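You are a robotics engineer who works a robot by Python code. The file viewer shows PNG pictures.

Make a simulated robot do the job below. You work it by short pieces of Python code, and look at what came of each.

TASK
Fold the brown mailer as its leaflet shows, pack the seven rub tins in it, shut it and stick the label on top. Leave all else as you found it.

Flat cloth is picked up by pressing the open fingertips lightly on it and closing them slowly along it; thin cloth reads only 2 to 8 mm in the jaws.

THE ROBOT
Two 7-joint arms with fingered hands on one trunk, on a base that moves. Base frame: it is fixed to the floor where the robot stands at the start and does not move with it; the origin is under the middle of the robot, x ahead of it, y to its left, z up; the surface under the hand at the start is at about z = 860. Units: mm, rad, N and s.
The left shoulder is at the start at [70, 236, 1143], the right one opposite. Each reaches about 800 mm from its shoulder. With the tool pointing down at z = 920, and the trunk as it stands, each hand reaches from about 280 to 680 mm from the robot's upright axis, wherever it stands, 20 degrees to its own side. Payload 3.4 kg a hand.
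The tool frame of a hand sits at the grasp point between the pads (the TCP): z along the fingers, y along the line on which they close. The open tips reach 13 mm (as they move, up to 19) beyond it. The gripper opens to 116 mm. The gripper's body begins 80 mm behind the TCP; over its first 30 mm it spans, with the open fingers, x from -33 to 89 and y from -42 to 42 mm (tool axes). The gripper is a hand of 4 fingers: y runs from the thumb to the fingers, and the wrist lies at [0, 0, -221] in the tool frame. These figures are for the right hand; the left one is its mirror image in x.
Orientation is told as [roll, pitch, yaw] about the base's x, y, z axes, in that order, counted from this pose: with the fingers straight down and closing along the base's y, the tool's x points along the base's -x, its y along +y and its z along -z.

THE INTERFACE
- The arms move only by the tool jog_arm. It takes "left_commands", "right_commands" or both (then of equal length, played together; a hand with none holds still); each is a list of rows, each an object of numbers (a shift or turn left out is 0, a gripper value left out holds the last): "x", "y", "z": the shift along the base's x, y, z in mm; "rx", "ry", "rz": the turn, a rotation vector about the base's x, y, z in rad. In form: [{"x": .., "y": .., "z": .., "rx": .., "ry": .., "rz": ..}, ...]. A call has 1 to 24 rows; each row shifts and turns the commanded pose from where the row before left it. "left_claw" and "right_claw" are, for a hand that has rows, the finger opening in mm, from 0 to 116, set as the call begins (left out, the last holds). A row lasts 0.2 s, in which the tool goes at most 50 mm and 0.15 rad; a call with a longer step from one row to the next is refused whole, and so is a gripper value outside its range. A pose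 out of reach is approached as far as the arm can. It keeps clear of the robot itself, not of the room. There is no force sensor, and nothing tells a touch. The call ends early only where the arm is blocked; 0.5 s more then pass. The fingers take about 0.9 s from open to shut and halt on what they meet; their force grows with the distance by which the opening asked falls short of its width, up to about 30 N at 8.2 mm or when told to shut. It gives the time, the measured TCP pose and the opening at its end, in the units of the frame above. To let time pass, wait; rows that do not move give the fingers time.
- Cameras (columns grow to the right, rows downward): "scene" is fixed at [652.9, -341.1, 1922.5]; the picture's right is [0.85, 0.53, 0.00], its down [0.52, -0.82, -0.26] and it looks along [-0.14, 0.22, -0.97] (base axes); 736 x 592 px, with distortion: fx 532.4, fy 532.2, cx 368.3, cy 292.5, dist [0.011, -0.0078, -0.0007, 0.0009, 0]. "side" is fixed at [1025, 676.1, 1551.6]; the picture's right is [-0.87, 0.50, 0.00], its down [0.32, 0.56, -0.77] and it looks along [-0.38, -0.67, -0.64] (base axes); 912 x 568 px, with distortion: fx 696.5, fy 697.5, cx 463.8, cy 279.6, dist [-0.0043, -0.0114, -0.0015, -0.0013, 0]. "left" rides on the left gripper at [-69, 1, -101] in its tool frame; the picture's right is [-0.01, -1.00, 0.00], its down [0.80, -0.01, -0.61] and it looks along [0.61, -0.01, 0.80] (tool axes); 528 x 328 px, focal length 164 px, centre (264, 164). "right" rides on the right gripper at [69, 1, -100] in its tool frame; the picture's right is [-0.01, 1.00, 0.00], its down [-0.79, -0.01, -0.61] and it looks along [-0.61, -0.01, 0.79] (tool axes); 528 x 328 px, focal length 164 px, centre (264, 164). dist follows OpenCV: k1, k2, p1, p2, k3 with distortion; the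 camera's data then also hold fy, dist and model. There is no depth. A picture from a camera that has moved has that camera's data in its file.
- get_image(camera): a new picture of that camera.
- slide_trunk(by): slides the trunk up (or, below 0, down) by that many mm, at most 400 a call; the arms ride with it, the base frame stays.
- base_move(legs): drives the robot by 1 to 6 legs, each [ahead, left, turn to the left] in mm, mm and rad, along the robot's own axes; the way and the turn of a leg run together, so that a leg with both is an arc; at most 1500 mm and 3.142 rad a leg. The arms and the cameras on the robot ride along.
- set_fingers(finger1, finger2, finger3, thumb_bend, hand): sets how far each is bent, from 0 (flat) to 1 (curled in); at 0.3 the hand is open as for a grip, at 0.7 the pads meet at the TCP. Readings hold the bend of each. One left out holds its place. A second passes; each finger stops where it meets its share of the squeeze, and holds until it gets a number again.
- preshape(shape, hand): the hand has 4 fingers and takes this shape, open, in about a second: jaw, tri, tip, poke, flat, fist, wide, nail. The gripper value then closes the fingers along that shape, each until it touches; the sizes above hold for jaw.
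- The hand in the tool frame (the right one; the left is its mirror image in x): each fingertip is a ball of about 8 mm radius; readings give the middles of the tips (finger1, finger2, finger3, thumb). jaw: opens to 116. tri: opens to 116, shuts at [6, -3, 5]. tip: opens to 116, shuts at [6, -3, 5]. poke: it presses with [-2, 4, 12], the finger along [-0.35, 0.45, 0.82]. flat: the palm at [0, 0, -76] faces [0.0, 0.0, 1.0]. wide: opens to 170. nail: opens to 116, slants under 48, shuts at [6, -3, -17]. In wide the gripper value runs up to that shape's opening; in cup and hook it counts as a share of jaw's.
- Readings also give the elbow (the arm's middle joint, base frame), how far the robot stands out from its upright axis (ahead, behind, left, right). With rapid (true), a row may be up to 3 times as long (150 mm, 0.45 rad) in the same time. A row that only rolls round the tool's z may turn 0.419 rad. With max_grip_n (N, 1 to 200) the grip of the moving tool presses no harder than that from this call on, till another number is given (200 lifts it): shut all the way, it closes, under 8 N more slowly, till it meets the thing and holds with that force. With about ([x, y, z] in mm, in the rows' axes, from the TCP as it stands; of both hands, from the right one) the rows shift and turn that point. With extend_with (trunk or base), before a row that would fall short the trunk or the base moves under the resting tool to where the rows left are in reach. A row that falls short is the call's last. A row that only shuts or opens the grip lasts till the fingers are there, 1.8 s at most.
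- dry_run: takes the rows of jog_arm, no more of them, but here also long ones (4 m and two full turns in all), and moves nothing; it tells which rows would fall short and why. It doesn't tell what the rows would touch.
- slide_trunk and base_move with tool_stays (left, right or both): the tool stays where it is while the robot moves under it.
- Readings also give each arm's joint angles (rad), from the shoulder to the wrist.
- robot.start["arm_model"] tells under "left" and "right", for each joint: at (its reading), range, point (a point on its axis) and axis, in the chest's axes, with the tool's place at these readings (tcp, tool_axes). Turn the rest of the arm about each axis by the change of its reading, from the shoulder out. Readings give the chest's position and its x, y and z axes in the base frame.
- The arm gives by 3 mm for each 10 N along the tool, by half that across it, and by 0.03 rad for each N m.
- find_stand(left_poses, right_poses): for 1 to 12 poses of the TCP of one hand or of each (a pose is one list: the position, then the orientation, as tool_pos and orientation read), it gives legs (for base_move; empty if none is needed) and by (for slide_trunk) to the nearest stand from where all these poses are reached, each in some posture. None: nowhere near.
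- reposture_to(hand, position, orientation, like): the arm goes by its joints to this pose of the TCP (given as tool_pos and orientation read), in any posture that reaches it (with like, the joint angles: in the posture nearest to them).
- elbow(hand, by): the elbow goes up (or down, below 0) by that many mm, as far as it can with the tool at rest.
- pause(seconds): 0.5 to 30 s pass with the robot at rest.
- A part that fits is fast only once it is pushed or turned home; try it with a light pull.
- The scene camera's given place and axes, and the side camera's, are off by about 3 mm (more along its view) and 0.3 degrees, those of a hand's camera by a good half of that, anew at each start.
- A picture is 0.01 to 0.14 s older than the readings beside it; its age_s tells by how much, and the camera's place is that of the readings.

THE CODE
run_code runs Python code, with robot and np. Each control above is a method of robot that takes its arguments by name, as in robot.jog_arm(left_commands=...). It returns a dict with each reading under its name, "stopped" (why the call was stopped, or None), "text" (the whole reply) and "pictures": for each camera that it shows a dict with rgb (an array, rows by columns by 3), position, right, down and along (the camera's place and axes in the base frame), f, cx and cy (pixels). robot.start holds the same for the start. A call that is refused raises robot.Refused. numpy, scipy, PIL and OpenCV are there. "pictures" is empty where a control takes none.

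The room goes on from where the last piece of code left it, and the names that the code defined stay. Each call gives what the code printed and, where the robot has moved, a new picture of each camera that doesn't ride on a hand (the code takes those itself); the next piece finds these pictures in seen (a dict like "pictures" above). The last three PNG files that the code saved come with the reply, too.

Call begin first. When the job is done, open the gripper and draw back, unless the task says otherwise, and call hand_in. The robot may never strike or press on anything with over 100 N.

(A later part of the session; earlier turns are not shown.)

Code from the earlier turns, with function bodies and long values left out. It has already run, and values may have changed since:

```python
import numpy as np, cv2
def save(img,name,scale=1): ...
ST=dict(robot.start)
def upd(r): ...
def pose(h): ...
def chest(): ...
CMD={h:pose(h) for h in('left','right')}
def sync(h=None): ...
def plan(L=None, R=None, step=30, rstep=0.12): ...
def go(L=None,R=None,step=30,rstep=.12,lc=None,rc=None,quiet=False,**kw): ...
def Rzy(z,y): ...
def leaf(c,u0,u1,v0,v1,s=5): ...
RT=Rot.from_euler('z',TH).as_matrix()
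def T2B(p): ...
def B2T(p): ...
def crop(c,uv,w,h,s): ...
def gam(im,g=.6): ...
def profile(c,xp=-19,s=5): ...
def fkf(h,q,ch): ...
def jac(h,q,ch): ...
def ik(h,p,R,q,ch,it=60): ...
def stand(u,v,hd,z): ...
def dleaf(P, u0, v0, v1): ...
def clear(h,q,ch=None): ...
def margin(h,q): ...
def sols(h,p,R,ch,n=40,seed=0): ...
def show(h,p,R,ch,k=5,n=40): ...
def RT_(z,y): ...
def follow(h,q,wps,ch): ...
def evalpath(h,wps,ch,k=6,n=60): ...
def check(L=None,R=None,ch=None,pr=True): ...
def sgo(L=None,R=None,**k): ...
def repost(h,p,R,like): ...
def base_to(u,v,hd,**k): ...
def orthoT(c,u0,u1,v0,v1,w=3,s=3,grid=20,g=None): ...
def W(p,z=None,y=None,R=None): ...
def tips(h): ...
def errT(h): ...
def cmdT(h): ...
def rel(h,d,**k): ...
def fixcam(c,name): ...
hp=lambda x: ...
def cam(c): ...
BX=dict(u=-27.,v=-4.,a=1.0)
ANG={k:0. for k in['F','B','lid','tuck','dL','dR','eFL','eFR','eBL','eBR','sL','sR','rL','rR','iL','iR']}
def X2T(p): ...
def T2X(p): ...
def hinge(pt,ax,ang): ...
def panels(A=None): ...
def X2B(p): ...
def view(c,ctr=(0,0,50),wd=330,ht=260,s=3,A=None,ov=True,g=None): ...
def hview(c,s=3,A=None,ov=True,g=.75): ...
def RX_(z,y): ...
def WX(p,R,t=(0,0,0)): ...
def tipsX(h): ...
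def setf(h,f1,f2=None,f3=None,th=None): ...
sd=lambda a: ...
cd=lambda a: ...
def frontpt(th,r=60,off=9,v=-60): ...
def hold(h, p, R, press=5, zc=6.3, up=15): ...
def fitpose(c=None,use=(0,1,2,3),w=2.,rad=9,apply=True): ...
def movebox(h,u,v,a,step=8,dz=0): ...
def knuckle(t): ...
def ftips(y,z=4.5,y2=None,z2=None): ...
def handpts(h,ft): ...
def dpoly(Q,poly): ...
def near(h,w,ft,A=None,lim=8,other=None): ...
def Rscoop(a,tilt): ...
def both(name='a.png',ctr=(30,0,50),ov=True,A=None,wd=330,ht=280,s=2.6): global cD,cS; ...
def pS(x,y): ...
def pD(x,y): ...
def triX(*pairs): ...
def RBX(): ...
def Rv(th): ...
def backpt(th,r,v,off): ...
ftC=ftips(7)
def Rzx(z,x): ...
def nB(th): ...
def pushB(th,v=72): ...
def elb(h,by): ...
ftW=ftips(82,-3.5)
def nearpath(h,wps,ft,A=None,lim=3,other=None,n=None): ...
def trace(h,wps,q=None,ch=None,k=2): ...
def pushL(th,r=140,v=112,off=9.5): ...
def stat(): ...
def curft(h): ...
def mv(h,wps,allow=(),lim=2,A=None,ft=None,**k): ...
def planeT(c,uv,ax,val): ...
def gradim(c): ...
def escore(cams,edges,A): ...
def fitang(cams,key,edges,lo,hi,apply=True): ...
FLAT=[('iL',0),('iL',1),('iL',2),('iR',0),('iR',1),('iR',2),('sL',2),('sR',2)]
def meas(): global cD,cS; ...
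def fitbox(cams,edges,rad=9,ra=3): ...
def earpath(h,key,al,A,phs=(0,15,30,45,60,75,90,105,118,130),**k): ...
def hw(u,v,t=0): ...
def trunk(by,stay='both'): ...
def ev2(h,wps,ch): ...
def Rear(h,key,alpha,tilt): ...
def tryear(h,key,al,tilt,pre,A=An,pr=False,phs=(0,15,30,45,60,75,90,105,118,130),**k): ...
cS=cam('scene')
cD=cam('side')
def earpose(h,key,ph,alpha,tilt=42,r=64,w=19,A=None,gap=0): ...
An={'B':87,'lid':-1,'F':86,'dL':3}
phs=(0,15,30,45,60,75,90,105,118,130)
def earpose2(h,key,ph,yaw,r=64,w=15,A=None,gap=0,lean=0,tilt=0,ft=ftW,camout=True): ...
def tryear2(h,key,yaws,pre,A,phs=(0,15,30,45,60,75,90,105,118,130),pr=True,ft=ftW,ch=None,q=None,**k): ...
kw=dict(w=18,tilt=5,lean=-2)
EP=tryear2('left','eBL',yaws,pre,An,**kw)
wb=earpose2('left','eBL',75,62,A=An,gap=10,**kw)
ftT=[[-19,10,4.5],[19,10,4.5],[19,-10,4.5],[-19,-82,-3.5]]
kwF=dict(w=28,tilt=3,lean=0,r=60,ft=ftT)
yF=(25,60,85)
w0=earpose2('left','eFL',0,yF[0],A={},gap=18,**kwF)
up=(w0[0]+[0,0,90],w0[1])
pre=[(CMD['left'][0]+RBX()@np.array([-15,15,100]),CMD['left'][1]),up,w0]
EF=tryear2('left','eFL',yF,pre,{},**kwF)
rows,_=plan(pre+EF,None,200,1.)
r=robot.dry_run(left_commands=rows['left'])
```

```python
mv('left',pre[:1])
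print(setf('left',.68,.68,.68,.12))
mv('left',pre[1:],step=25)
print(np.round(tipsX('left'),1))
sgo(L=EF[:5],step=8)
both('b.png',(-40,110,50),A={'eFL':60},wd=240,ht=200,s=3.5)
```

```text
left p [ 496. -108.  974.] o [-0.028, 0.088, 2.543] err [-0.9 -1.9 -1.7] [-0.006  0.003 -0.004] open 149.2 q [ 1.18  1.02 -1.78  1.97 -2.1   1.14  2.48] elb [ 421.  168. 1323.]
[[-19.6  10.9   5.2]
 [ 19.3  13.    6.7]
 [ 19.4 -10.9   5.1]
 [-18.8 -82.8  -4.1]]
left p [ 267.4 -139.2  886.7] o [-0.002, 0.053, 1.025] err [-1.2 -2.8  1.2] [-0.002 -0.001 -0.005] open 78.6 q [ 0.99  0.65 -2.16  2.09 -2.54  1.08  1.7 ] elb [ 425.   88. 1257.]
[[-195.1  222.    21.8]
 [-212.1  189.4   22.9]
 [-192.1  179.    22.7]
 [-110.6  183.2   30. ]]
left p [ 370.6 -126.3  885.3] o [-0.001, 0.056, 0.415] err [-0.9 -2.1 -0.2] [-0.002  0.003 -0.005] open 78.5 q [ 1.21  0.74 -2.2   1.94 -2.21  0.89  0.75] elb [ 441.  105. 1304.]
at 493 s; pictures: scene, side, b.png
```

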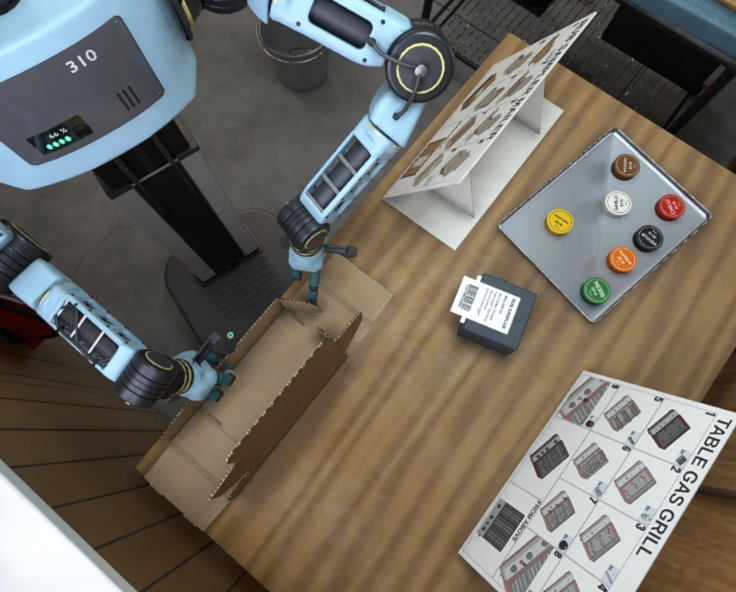

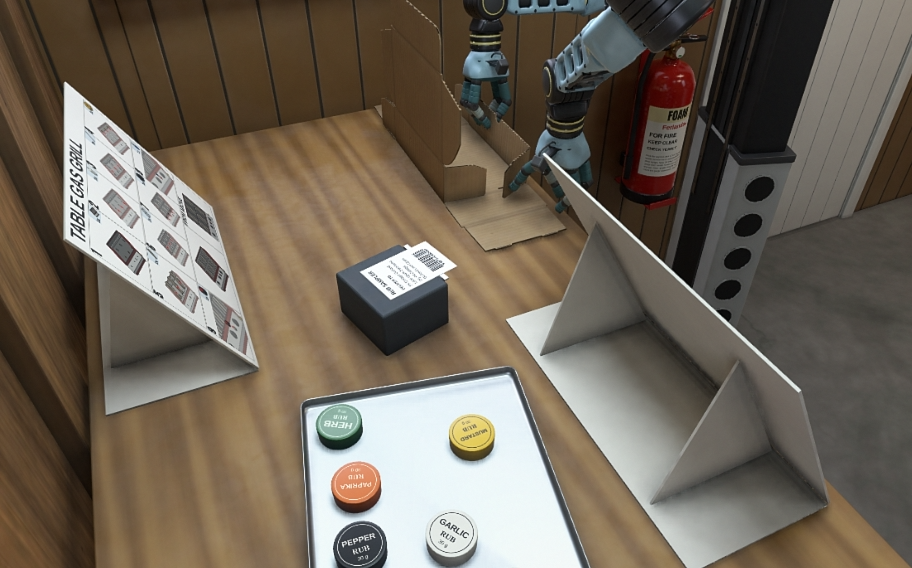

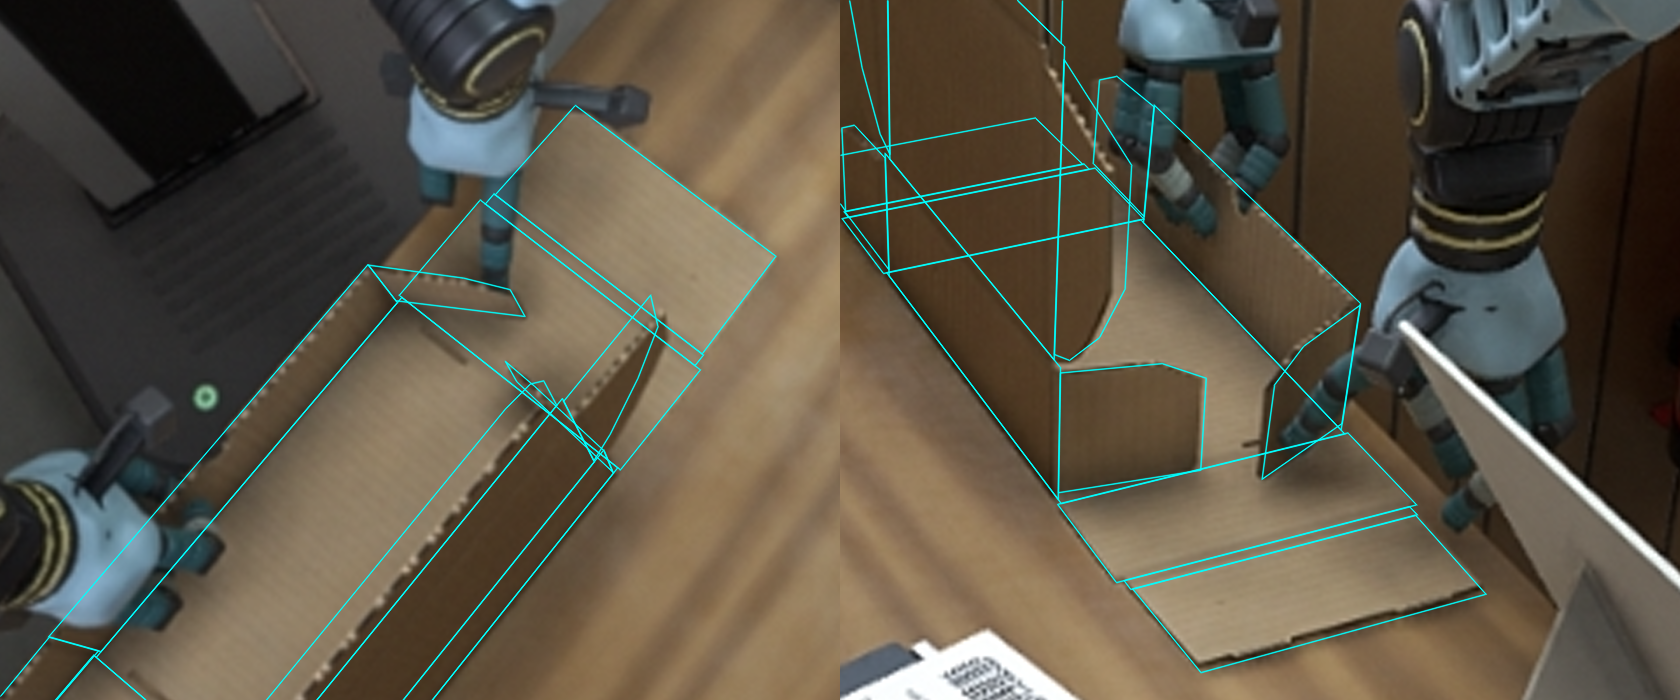

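```python
sgo(L=EF[5:],step=8);print(np.round(tipsX('left'),1))
wb=earpose2('left','eFL',72,65,A={},gap=10,**kwF)
sgo(L=EF[8:5:-1]+[wb],step=12)
ANG.update(eFL=87)
mv('left',[(wb[0]+[0,0,90],wb[1])])
cS=cam('scene');cD=cam('side')
print(fitang([cS,cD],'eFL',[('eFL',0),('eFL',1),('eFL',2),('eFL',3)],70,105),fitang([cS,cD],'eBL',[('eBL',0),('eBL',1),('eBL',2),('eBL',3)],70,105))
both('a.png',(-10,110,50),wd=240,ht=200,s=3.5)
```

```text
left p [ 400.9 -182.9  887.3] o [-0.001, 0.056, -0.016] err [-0.1 -2.4  1.8] [-0.001  0.004  0.001] open 78.6 q [ 1.26  0.53 -2.18  1.73 -1.98  0.89  0.24] elb [ 455.   45. 1305.]
[[-39.3 183.5  22.4]
 [-76.1 181.7  23.5]
 [-74.9 159.2  23.3]
 [-30.1  91.   30.4]]
left p [ 379.2 -123.8  885.7] o [-0.002, 0.056, 0.325] err [-2.2 -1.7  0.2] [-0.003  0.003 -0.007] open 80.6 q [ 1.22  0.75 -2.19  1.92 -2.18  0.88  0.62] elb [ 442.  108. 1305.]
left p [ 381.9 -121.2  976.2] o [-0.003, 0.055, 0.326] err [0.5 0.9 0.7] [-0.004  0.002 -0.006] open 80.5 q [ 1.43  0.9  -2.15  2.2  -2.05  1.06  0.6 ] elb [ 444.  140. 1354.]
(90.0, 1.41) (81.5, 1.52)
at 498 s; pictures: scene, side, a.png
```

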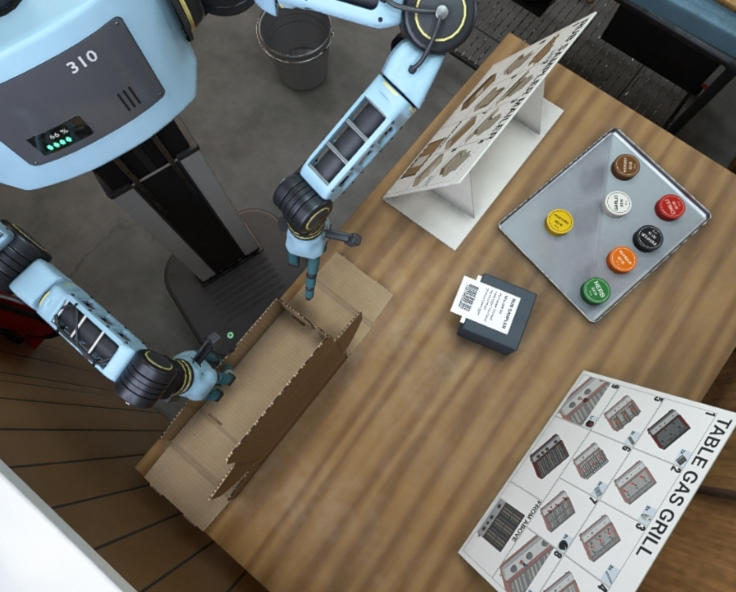

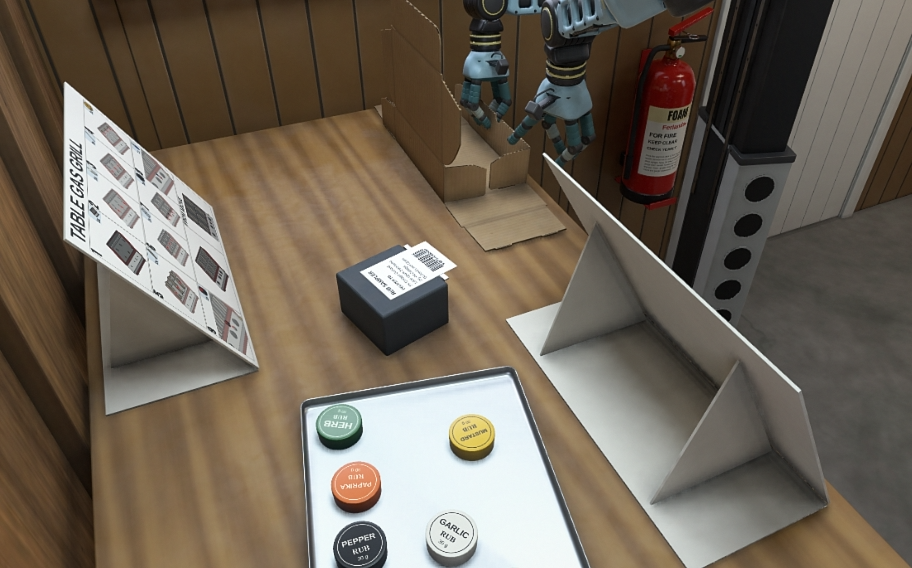

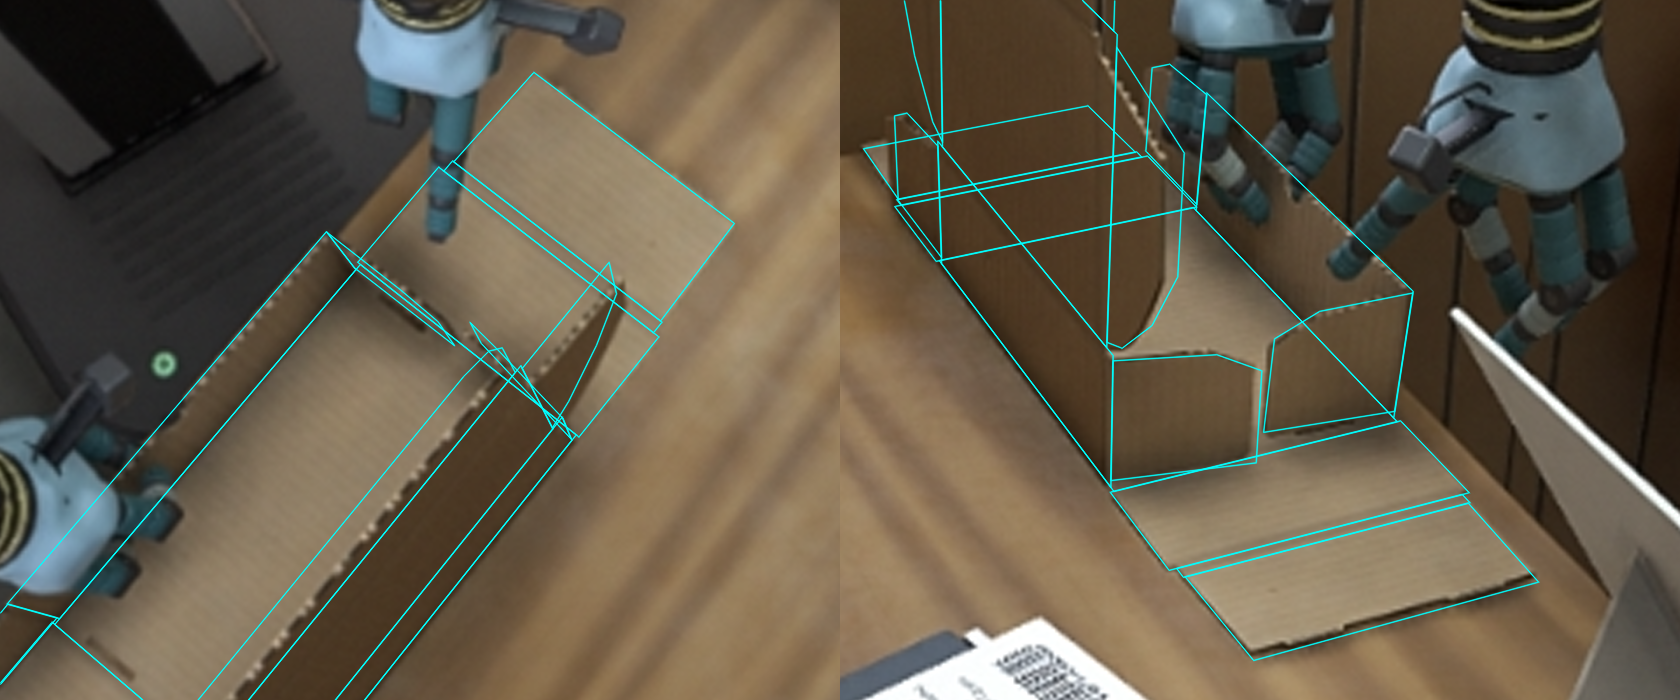

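```python
import time
ANG.update(eBL=85,eFL=89,B=90.5,dL=1)
BXc=dict(BX)
def rpaths(camB=True,camF=True,yB=(0,50,78),yF=(25,60,85)):
    A={'B':91}
    ftB=ftW
    PB=[earpose2('right','eBR',p,np.interp(p,[0,60,130],yB),A=A,w=18,tilt=5,lean=-2,camout=camB,gap=g) for p,g in((0,16),(30,0),(60,0),(90,0),(130,0))]
    PF=[earpose2('right','eFR',p,np.interp(p,[0,60,130],yF),A=A,w=28,tilt=3,r=60,ft=ftT_R,camout=camF,gap=g) for p,g in((0,16),(30,0),(60,0),(90,0),(130,0))]
    return PB,PF
ftT_R=[[19,10,4.5],[-19,10,4.5],[-19,-10,4.5],[19,-82,-3.5]]
t0=time.time()
for bv in (35,):
    BX.update(u=-62,v=bv,a=0)
    PB,PF=rpaths()
    Rq=RX_((sd(5),-.15,-1),(-1,0,0));HL=[WX((-85,50,100),Rq),WX((-85,50,48),Rq)]
    for s in [(-460,130,-15,1350),(-460,130,-5,1330),(-460,180,-20,1330)]:
        ch=stand(*s);print(bv,s)
        evalpath('right',PB,ch,k=2,n=20);evalpath('right',PF,ch,k=2,n=20);evalpath('left',HL,ch,k=2,n=20)
BX.update(BXc);print(time.time()-t0)
```

```text
35 (-460, 130, -15, 1350)
   right m0.33 ('sill', 35) [-0.26  0.8  -0.42  2.15 -2.53  1.51 -0.02] [-529. -288.  291.] -> [ 0.38  0.56 -0.82  1.69 -2.46  1.6  -1.  ]
   right m0.21 ('tab', 57) [-0.43  0.02  0.02  2.15  0.07 -1.75  2.44] [-541.  -98.  230.] -> [ 0.11  0.19 -0.36  1.69  0.23 -1.78  1.78]
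   left m0.37 ('leaf', 96) [ 0.97  0.59 -1.63  2.14 -2.33  1.4   1.86] [-107.  415.  351.] -> [ 0.9   0.57 -1.69  2.01 -2.42  1.29  1.84]
   left m0.37 ('tab', 96) [ 0.58  0.55 -1.27  2.14  0.63 -1.6  -1.5 ] [-163.  421.  289.] -> [ 0.53  0.55 -1.33  2.01  0.55 -1.46 -1.53]
35 (-460, 130, -5, 1330)
   right m0.20 ('tab', 57) [-0.63  0.2   0.14  2.31  0.29 -1.72  2.66] [-552. -156.  238.] -> [-0.02  0.45 -0.29  1.91  0.46 -1.79  1.98]
   right m0.20 ('sill', 27) [-0.66  0.69 -0.01  2.31 -2.57  1.52 -0.08] [-535. -273.  287.] -> [ 0.12  0.71 -0.54  1.91 -2.45  1.65 -0.95]
   left m0.48 ('tab', 96) [ 0.99  0.4  -1.58  2.03  0.88 -1.47 -1.42] [-146.  422.  325.] -> [ 0.92  0.39 -1.65  1.92  0.79 -1.35 -1.44]
   left m0.48 ('tab', 96) [ 1.47  0.3  -1.99  2.03 -2.02  1.11  1.96] [-102.  394.  431.] -> [ 1.37  0.26 -2.07  1.92 -2.12  1.03  1.96]
35 (-460, 180, -20, 1330)
   right m0.37 ('tab', 57) [-0.15  0.82 -0.38  2.09 -2.42  1.56 -0.16] [-544. -245.  275.] -> [ 0.47  0.55 -0.81  1.62 -2.41  1.63 -1.13]
   right m0.43 ('sill', 38) [ 0.99  1.21 -1.73  2.09 -2.09  1.08  0.23] [-465. -329.  400.] -> [ 1.16  0.73 -1.74  1.62 -1.89  1.2  -0.85]
   left m0.41 ('leaf', 63) [ 0.9   0.51 -1.5   2.1   0.81 -1.52 -1.24] [-90. 413. 315.] -> [ 0.84  0.49 -1.56  1.98  0.72 -1.41 -1.27]
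   left m0.30 ('leaf', 75) [ 0.64  0.46 -1.26  2.1  -2.48  1.67  1.74] [-131.  417.  269.] -> [ 0.58  0.47 -1.32  1.98 -2.57  1.53  1.71]
5.471893548965454
at 498 s; pictures: none, as the robot has not moved
```

```python
BX.update(u=-70,v=35,a=0)
PB,PF=rpaths()
HL=[WX((-85,50,100),Rq),WX((-85,50,48),Rq)]
for s in [(-450,110,0,1330),(-450,130,10,1330),(-450,90,-8,1330),(-450,110,0,1290)]:
    ch=stand(*s);print(s)
    evalpath('right',PB,ch,k=3,n=25);print('  -');evalpath('right',PF,ch,k=2,n=20);evalpath('left',HL,ch,k=1,n=20)
BX.update(BXc)
```

```text
(-450, 110, 0, 1330)
   right m0.40 ('wall', 39) [ 1.27  0.55 -1.92  0.85 -1.33  0.97  0.25] [-149. -245.  390.] -> [ 1.39  0.94 -2.13  1.85 -2.03  0.91  2.48]
   right m0.10 ('tab', 47) [ 0.75  0.38 -0.55  0.85 -2.42  1.4   0.11] [-188. -212.  297.] -> [ 0.    0.44 -0.27  1.85 -2.76  1.63  1.72]
   right m0.03 ('tab', 47) [ 0.82 -0.2   0.81  0.85  2.56  1.44 -0.43] [-170.  -90.  300.] -> [ 0.01 -0.36  0.3   1.85  2.81  1.65  0.98]
  -
   right m0.11 ('tab', 57) [-0.75 -0.17  0.27  2.4   0.1  -1.68  2.4 ] [-546.  -85.  253.] -> [-0.22  0.24 -0.07  2.05  0.24 -1.85  1.84]
   right m0.11 ('sill', 31) [-0.86  0.42  0.12  2.4  -2.73  1.54 -0.2 ] [-552. -240.  287.] -> [-0.12  0.68 -0.35  2.05 -2.53  1.68 -0.92]
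   left m0.45 ('tab', 96) [ 0.99  0.38 -1.62  2.07 -2.27  1.47  1.7 ] [-161.  422.  325.] -> [ 0.93  0.37 -1.69  1.95 -2.36  1.35  1.67]
(-450, 130, 10, 1330)
   right m0.43 ('tab', 47) [ 1.3   0.92 -1.96  1.11 -1.35  0.89  0.31] [-133. -256.  410.] -> [ 1.33  1.29 -2.12  1.98 -2.12  0.88  2.47]
   right m0.14 ('sill', 15) [ 0.69  0.86 -0.9   1.11  1.19 -1.23 -2.86] [-173. -255.  332.] -> [ 0.19  1.25 -0.83  1.97  0.9  -1.12 -0.88]
   right m0.54 ('sill', 12) [ 0.66  0.85 -0.85  1.11 -1.98  1.25  0.27] [-175. -253.  327.] -> [ 0.12  1.23 -0.75  1.97 -2.26  1.14  2.24]
  -
   right m0.09 ('wall', 18) [ 1.09  1.8  -2.3   2.43 -2.57  0.78  0.73] [-342. -364.  474.] -> [ 1.17  1.43 -2.    2.16 -2.1   0.97 -0.41]
   right m0.09 ('tab', 57) [-1.04  0.08  0.41  2.43 -2.7   1.47 -0.47] [-554. -161.  309.] -> [-0.5   0.63  0.06  2.16 -2.53  1.64 -1.01]
   left m0.52 ('tab', 96) [ 1.    0.13 -1.63  1.86 -2.24  1.47  1.58] [-199.  422.  320.] -> [ 0.93  0.12 -1.7   1.75 -2.31  1.36  1.54]
(-450, 90, -8, 1330)
   right m0.34 ('wall', 40) [ 1.22  0.14 -1.89  0.4  -1.27  1.06  0.08] [-166. -199.  367.] -> [ 1.46  0.64 -2.2   1.71 -1.91  0.87  2.47]
   right m0.17 ('sill', 33) [ 1.    0.09 -0.79  0.4  -2.33  1.25  0.03] [-177. -191.  340.] -> [ 0.26  0.44 -0.61  1.71 -2.69  1.6   1.83]
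   right m0.01 ('tab', 47) [ 1.   -0.2   0.75  0.4   2.49  1.27 -0.25] [-173. -150.  341.] -> [ 0.05 -0.37  0.1   1.71  2.78  1.63  1.07]
  -
   right m0.16 ('tab', 57) [-0.65  0.04  0.01  2.35  0.09 -1.73  2.6 ] [-558. -144.  236.] -> [-0.04  0.27 -0.35  1.94  0.27 -1.85  1.95]
   right m0.16 ('sill', 4) [-0.58  0.68 -0.22  2.35 -2.68  1.57  0.02] [-533. -304.  274.] -> [ 0.17  0.61 -0.67  1.94 -2.52  1.7  -0.87]
   left m0.28 ('tab', 96) [ 0.76  0.6  -1.43  2.23 -2.4   1.56  1.68] [-164.  422.  297.] -> [ 0.7   0.59 -1.49  2.11 -2.5   1.43  1.64]
(-450, 110, 0, 1290)
   right m0.25 ('sill', 36) [ 0.77  0.47 -0.62  1.   -2.33  1.49  0.19] [-191. -234.  266.] -> [ 0.07  0.59 -0.34  1.95 -2.61  1.69  1.84]
   right m0.56 ('sill', 15) [ 1.31  0.65 -1.8   1.   -1.46  1.07  0.33] [-157. -267.  364.] -> [ 1.32  1.05 -1.93  1.95 -2.02  1.06  2.41]
   right m0.02 ('tab', 47) [ 0.82 -0.25  0.78  1.    2.55  1.57 -0.46] [-170.  -76.  262.] -> [ 0.04 -0.37  0.27  1.95  2.78  1.77  0.97]
  -
   left m0.38 ('tab', 96) [ 0.99  0.37 -1.5   2.13 -2.21  1.59  1.7 ] [-160.  421.  286.] -> [ 0.92  0.38 -1.59  2.04 -2.32  1.47  1.66]
at 498 s; pictures: none, as the robot has not moved
```

```python
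cS=cam('scene');cD=cam('side')
Rq=RX_((sd(4),-.15,-1),(-1,0,0))
go(L=[(None,None)],lc=50,quiet=True);upd(robot.pause(seconds=.8))
wps=[WX((-88,150,115),Rq),WX((-88,70,110),Rq),WX((-84.5,70,50),Rq)]
trace('left',wps,k=4)
mv('left',wps[:2])
e=errT('left');print(e)
mv('left',[(wps[2][0]-RT@np.array([e[0],e[1],0])*.7,Rq)],step=15)
print(np.round(tipsX('left'),1),np.round(tipsX('right'),1))
cL=cam('left');save(hview(cL,2.2),'b.png')
```

```text
[ 1.41  0.89 -2.13  2.19 -2.05  1.05  0.7 ] True ('tab', 149) [-110.  410.  489.]
    [ 1.34  0.85 -2.06  2.18 -2.12  1.05  1.13] True ('tab', 148) [-108.  401.  474.]
    [ 1.25  0.8  -1.98  2.17 -2.21  1.09  1.58] True ('tab', 147) [-106.  388.  457.]
    [ 1.18  0.67 -1.9   2.1  -2.27  1.16  1.93] True ('tab', 145) [-101.  355.  436.]
    [ 1.13  0.44 -1.87  1.87 -2.25  1.15  1.94] True ('tab', 121) [-99. 294. 414.]
    [ 1.06  0.4  -1.9   1.75 -2.29  1.07  1.92] True ('tab', 81) [-108.  286.  397.]
left p [ 358.5 -282.4  971. ] o [-0.065, 0.149, 1.462] err [-0.3 -1.5  1. ] [ 0.     0.004 -0.005] open 50.2 q [ 1.15  0.46 -1.84  1.93 -2.22  1.19  1.94] elb [ 446.   23. 1284.]
[-0.12670395 -1.54786631  1.        ]
left p [ 359.9 -280.7  910.3] o [-0.065, 0.15, 1.462] err [-2.6 -0.5  0.3] [-0.001  0.004 -0.005] open 50.2 q [ 1.05  0.41 -1.9   1.76 -2.3   1.06  1.91] elb [ 430.   17. 1258.]
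[[-119.5   87.6   40.1]
 [-120.5   50.6   46.4]
 [ -54.    51.4   49.9]
 [ -53.1   88.5   45.1]] [[-76.3 -33.9  47.1]
 [-77.  -71.   37.6]
 [-88.3 -70.   37.2]
 [-89.  -33.8  45.3]]
at 505 s; pictures: scene, side, b.png
```

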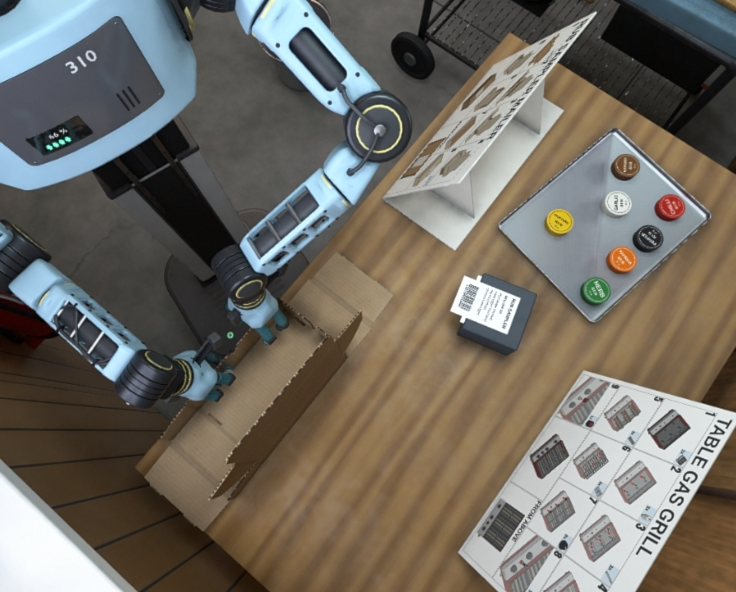

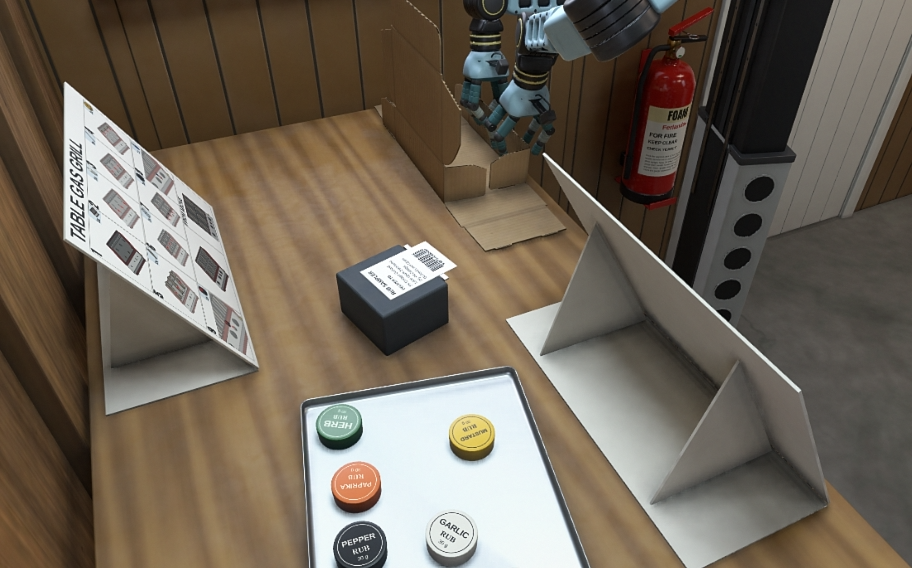

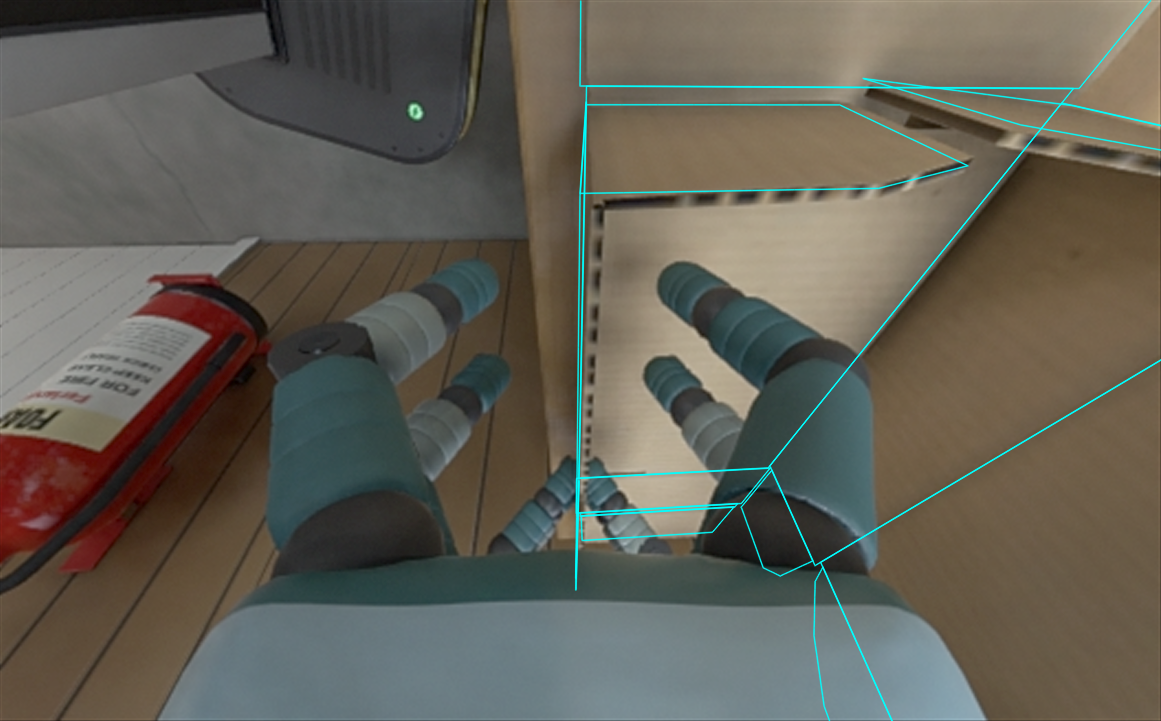

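```python
rel('left',(3,0,0),quiet=True)
go(L=[(None,None)],lc=12,quiet=True);upd(robot.pause(seconds=.6))
go(L=[(None,None)],lc=0,max_grip_n=200,quiet=True);upd(robot.pause(seconds=.8))
rel('right',(2,0,4),quiet=True,step=3)
go(R=[(None,None)],rc=50,quiet=True);upd(robot.pause(seconds=.8))
sync('right')
mv('right',[(CMD['right'][0]+RT@np.array([-8,-10,70]),None)],step=20)
print(np.round(tipsX('left'),1))
movebox('left',-66,35,0,step=12)
cS=cam('scene');cD=cam('side')
FLAT0=FLAT;print(FLAT)
fitbox([cS,cD],FLAT,rad=8,ra=3)
both('a.png',(0,0,50),wd=330,ht=280,s=2.6)
```

```text
right p [ 341.6 -413.7  975.2] o [0.077, 0.246, -1.707] err [-2.4 -1.8 -0.9] [0. 0. 0.] open 50.0 q [-0.02  0.09 -0.27  1.93  0.34 -1.79  0.1 ] elb [  20. -425. 1122.]
[[-89.4  87.5  42.9]
 [-89.4  49.5  49. ]
 [-77.3  49.8  49.1]
 [-77.1  87.6  43.2]]
left p [ 373.9 -160.3  910. ] o [-0.066, 0.154, 1.46] err [-1.2 -1.9  0. ] [-0.005  0.003 -0.007] open 0.0 q [ 1.08  0.82 -2.02  2.05 -2.45  0.95  1.87] elb [ 429.  124. 1287.]
[('iL', 0), ('iL', 1), ('iL', 2), ('iR', 0), ('iR', 1), ('iR', 2), ('sL', 2), ('sR', 2)]
box {'u': -66.5, 'v': 32.6, 'a': -0.4}
at 517 s; pictures: scene, side, a.png
```

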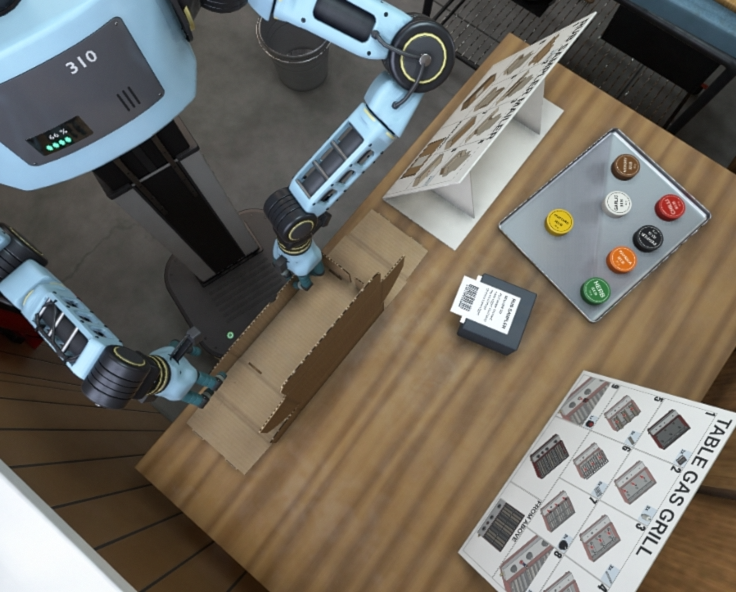

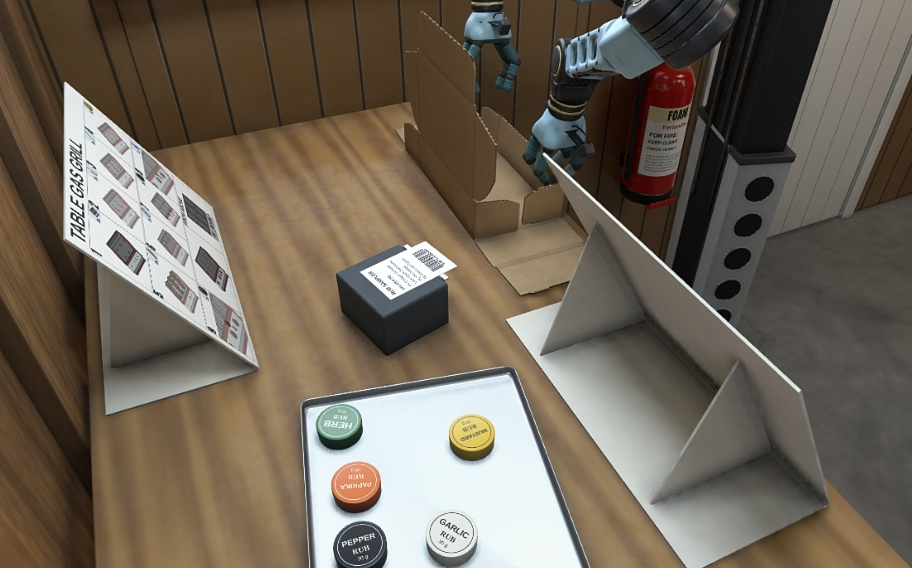

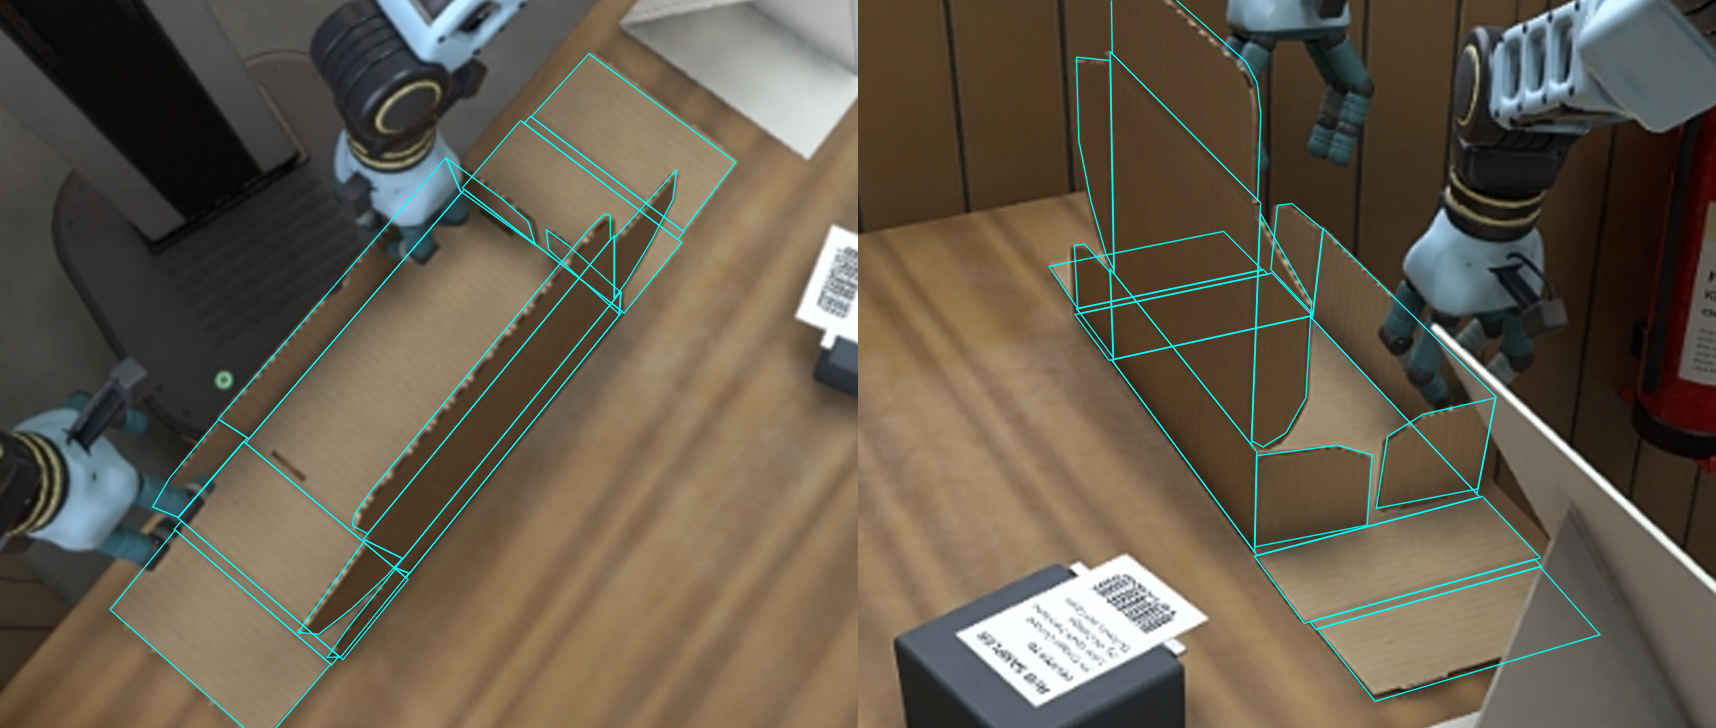

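```python
ANG.update(B=91,lid=1)
yB=(10,50,78);kwB=dict(w=18,tilt=5,lean=-3)
w0=earpose2('right','eBR',0,yB[0],A={},gap=16,**kwB);up=(w0[0]+[0,0,115],w0[1])
Rm=RX_((.1,.1,-1),(0,1,0));Rm2=RX_((.1,.1,-1),(0,-1,0))
print(np.round(RT.T@CMD['right'][1],2),np.round(RT.T@w0[1],2))
for Rmid in (Rm,Rm2):
    pre=[WX((-40,-235,135),CMD['right'][1]),WX((60,-262,140),Rmid),up,w0]
    EB=[earpose2('right','eBR',p,np.interp(p,[0,60,130],yB),A={},**kwB) for p in phs]
    for s in [(-455,110,0,1335),(-455,110,0,1360),(-450,110,5,1350)]:
        ch=stand(*s);print(s,ev2('right',pre[:1],ch),ev2('right',pre,ch),ev2('right',pre+EB,ch),ev2('left',[CMD['left']],ch))
```

```text
[[ 0.03  1.    0.08]
 [ 0.97 -0.05  0.24]
 [ 0.24  0.07 -0.97]] [[-0.18 -0.98  0.07]
 [-0.98  0.18  0.08]
 [-0.09 -0.05 -0.99]]
(-455, 110, 0, 1335) (True, 0.02, ('sill', 78), array([-0.18,  0.38,  0.32,  2.18,  0.74, -1.99,  0.13])) (True, 0.02, ('sill', 11), array([ 0.77,  0.46, -0.69,  0.85,  0.84, -1.32, -2.84])) (True, 0.02, ('sill', 11), array([ 0.12,  0.63, -0.48,  1.81,  0.54, -1.53, -1.25])) (True, 0.55, ('tab', 81), array([ 1.18,  0.39, -1.91,  1.96, -2.2 ,  1.15,  1.75]))
(-455, 110, 0, 1360) (True, 0.06, ('sill', 78), array([-0.19,  0.29,  0.33,  2.14,  0.64, -1.95,  0.04])) (True, 0.06, ('sill', 23), array([ 0.78,  0.4 , -0.66,  0.72,  0.81, -1.25, -2.9 ])) (True, 0.06, ('sill', 23), array([ 0.09,  0.57, -0.46,  1.74,  0.48, -1.48, -1.3 ])) (True, 0.62, ('tab', 81), array([ 1.14,  0.37, -1.94,  1.89, -2.25,  1.11,  1.74]))
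(-450, 110, 5, 1350) (True, 0.05, ('sill', 78), array([-0.31,  0.29,  0.48,  2.23,  0.71, -1.96,  0.05])) (True, 0.05, ('sill', 13), array([ 0.61,  0.57, -0.57,  0.99,  0.84, -1.32, -2.81])) (True, 0.05, ('sill', 13), array([-0.06,  0.65, -0.33,  1.86,  0.51, -1.49, -1.25])) (True, 0.64, ('tab', 81), array([ 1.15,  0.29, -1.92,  1.86, -2.2 ,  1.13,  1.68]))
(-455, 110, 0, 1335) (True, 0.02, ('sill', 78), array([-0.18,  0.38,  0.32,  2.18,  0.74, -1.99,  0.13])) (True, 0.0, ('tab', 49), array([ 0.72, -0.06,  0.51,  0.85, -0.28, -1.46,  2.98])) (False, 0.0, ('tab', 41), array([ 1.67, -0.4 ,  2.57,  1.76, -1.26, -0.72,  2.94])) (True, 0.55, ('tab', 81), array([ 1.18,  0.39, -1.91,  1.96, -2.2 ,  1.15,  1.75]))
(-455, 110, 0, 1360) (True, 0.06, ('sill', 78), array([-0.19,  0.29,  0.33,  2.14,  0.64, -1.95,  0.04])) (True, 0.01, ('tab', 49), array([ 0.78, -0.09,  0.69,  0.72, -0.43, -1.34,  2.94])) (False, 0.0, ('tab', 41), array([ 1.59, -0.4 ,  2.57,  1.67, -1.26, -0.66,  3.  ])) (True, 0.62, ('tab', 81), array([ 1.14,  0.37, -1.94,  1.89, -2.25,  1.11,  1.74]))
(-450, 110, 5, 1350) (True, 0.05, ('sill', 78), array([-0.31,  0.29,  0.48,  2.23,  0.71, -1.96,  0.05])) (True, 0.0, ('tab', 49), array([ 0.6 , -0.01,  0.54,  0.99, -0.21, -1.49,  2.97])) (False, 0.0, ('tab', 41), array([ 1.64, -0.4 ,  2.57,  1.8 , -1.24, -0.65,  3.  ])) (True, 0.64, ('tab', 81), array([ 1.15,  0.29, -1.92,  1.86, -2.2 ,  1.13,  1.68]))
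at 517 s; pictures: none, as the robot has not moved
```

```python
pre=[WX((-30,-235,130),RX_((.03,.05,-1),(1,.3,0))),WX((60,-262,140),Rm),up,w0]
mv('right',pre[:1],rc=0)
cL_=CMD['left'];cR_=CMD['right']
base_to(-455,110,0,tool_stays='both')
trunk(1360-ST['chest position'][2])
print('left drift',np.round((pose('left')[0]-cL_[0])@RT,1))
print(clear('right',np.array(ST['right_joint angles'])),clear('left',np.array(ST['left_joint angles'])))
rel('left',(0,0,-6),step=2)
cS=cam('scene');cD=cam('side');fitbox([cS,cD],FLAT,rad=6,ra=2)
print(np.round(tipsX('left'),1))
both('a.png',(0,0,50),wd=330,ht=280,s=2.6)
```

```text
right p [ 392.8 -473.7  989.2] o [0.048, 0.043, -1.393] err [ 0.9 -3.6 -0.8] [ 0.005 -0.004 -0.002] open 14.7 q [ 0.28  0.18 -0.38  1.7   0.33 -1.84 -0.15] elb [  82. -481. 1143.]
stand [-457.  109.] -0.2 [69.3, -121.8, 1398.2]
left p [ 373.8 -160.7  910.1] o [-0.066, 0.149, 1.465] err [0. 0. 0.] [0. 0. 0.] open 0.0 q [ 1.07  0.34 -1.96  1.79 -2.3   1.04  1.72] elb [ 393.  147. 1262.]
right p [ 392.1 -471.5  987. ] o [0.048, 0.042, -1.387] err [0. 0. 0.] [0. 0. 0.] open 0.0 q [-0.17  0.4   0.09  2.05  0.48 -1.83 -0.17] elb [  86. -471. 1145.]
[70.1, -122.8, 1359.0]
left p [ 374.  -160.1  911.4] o [-0.066, 0.149, 1.465] err [0. 0. 0.] [0. 0. 0.] open 0.0 q [ 1.13  0.38 -1.93  1.9  -2.25  1.12  1.74] elb [ 400.  157. 1237.]
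right p [ 392.1 -472.2  988.6] o [0.048, 0.042, -1.387] err [0. 0. 0.] [0. 0. 0.] open 0.0 q [-0.13  0.41  0.13  2.13  0.52 -1.95 -0.14] elb [  95. -476. 1112.]
left drift [-0.9 -1.8  1.4]
('sill', 90) ('tab', 81)
left p [ 373.2 -160.8  909. ] o [-0.068, 0.151, 1.465] err [-0.8 -0.7  3.6] [-0.002 -0.002  0.   ] open 0.0 q [ 1.13  0.38 -1.93  1.89 -2.25  1.11  1.73] elb [ 403.  158. 1236.]
box {'u': -66.9, 'v': 31.4, 'a': -0.6}
[[-88.9  90.1  42.5]
 [-88.9  51.2  47.8]
 [-76.9  51.6  47.9]
 [-77.3  89.4  42.1]]
at 525 s; pictures: scene, side, a.png
```

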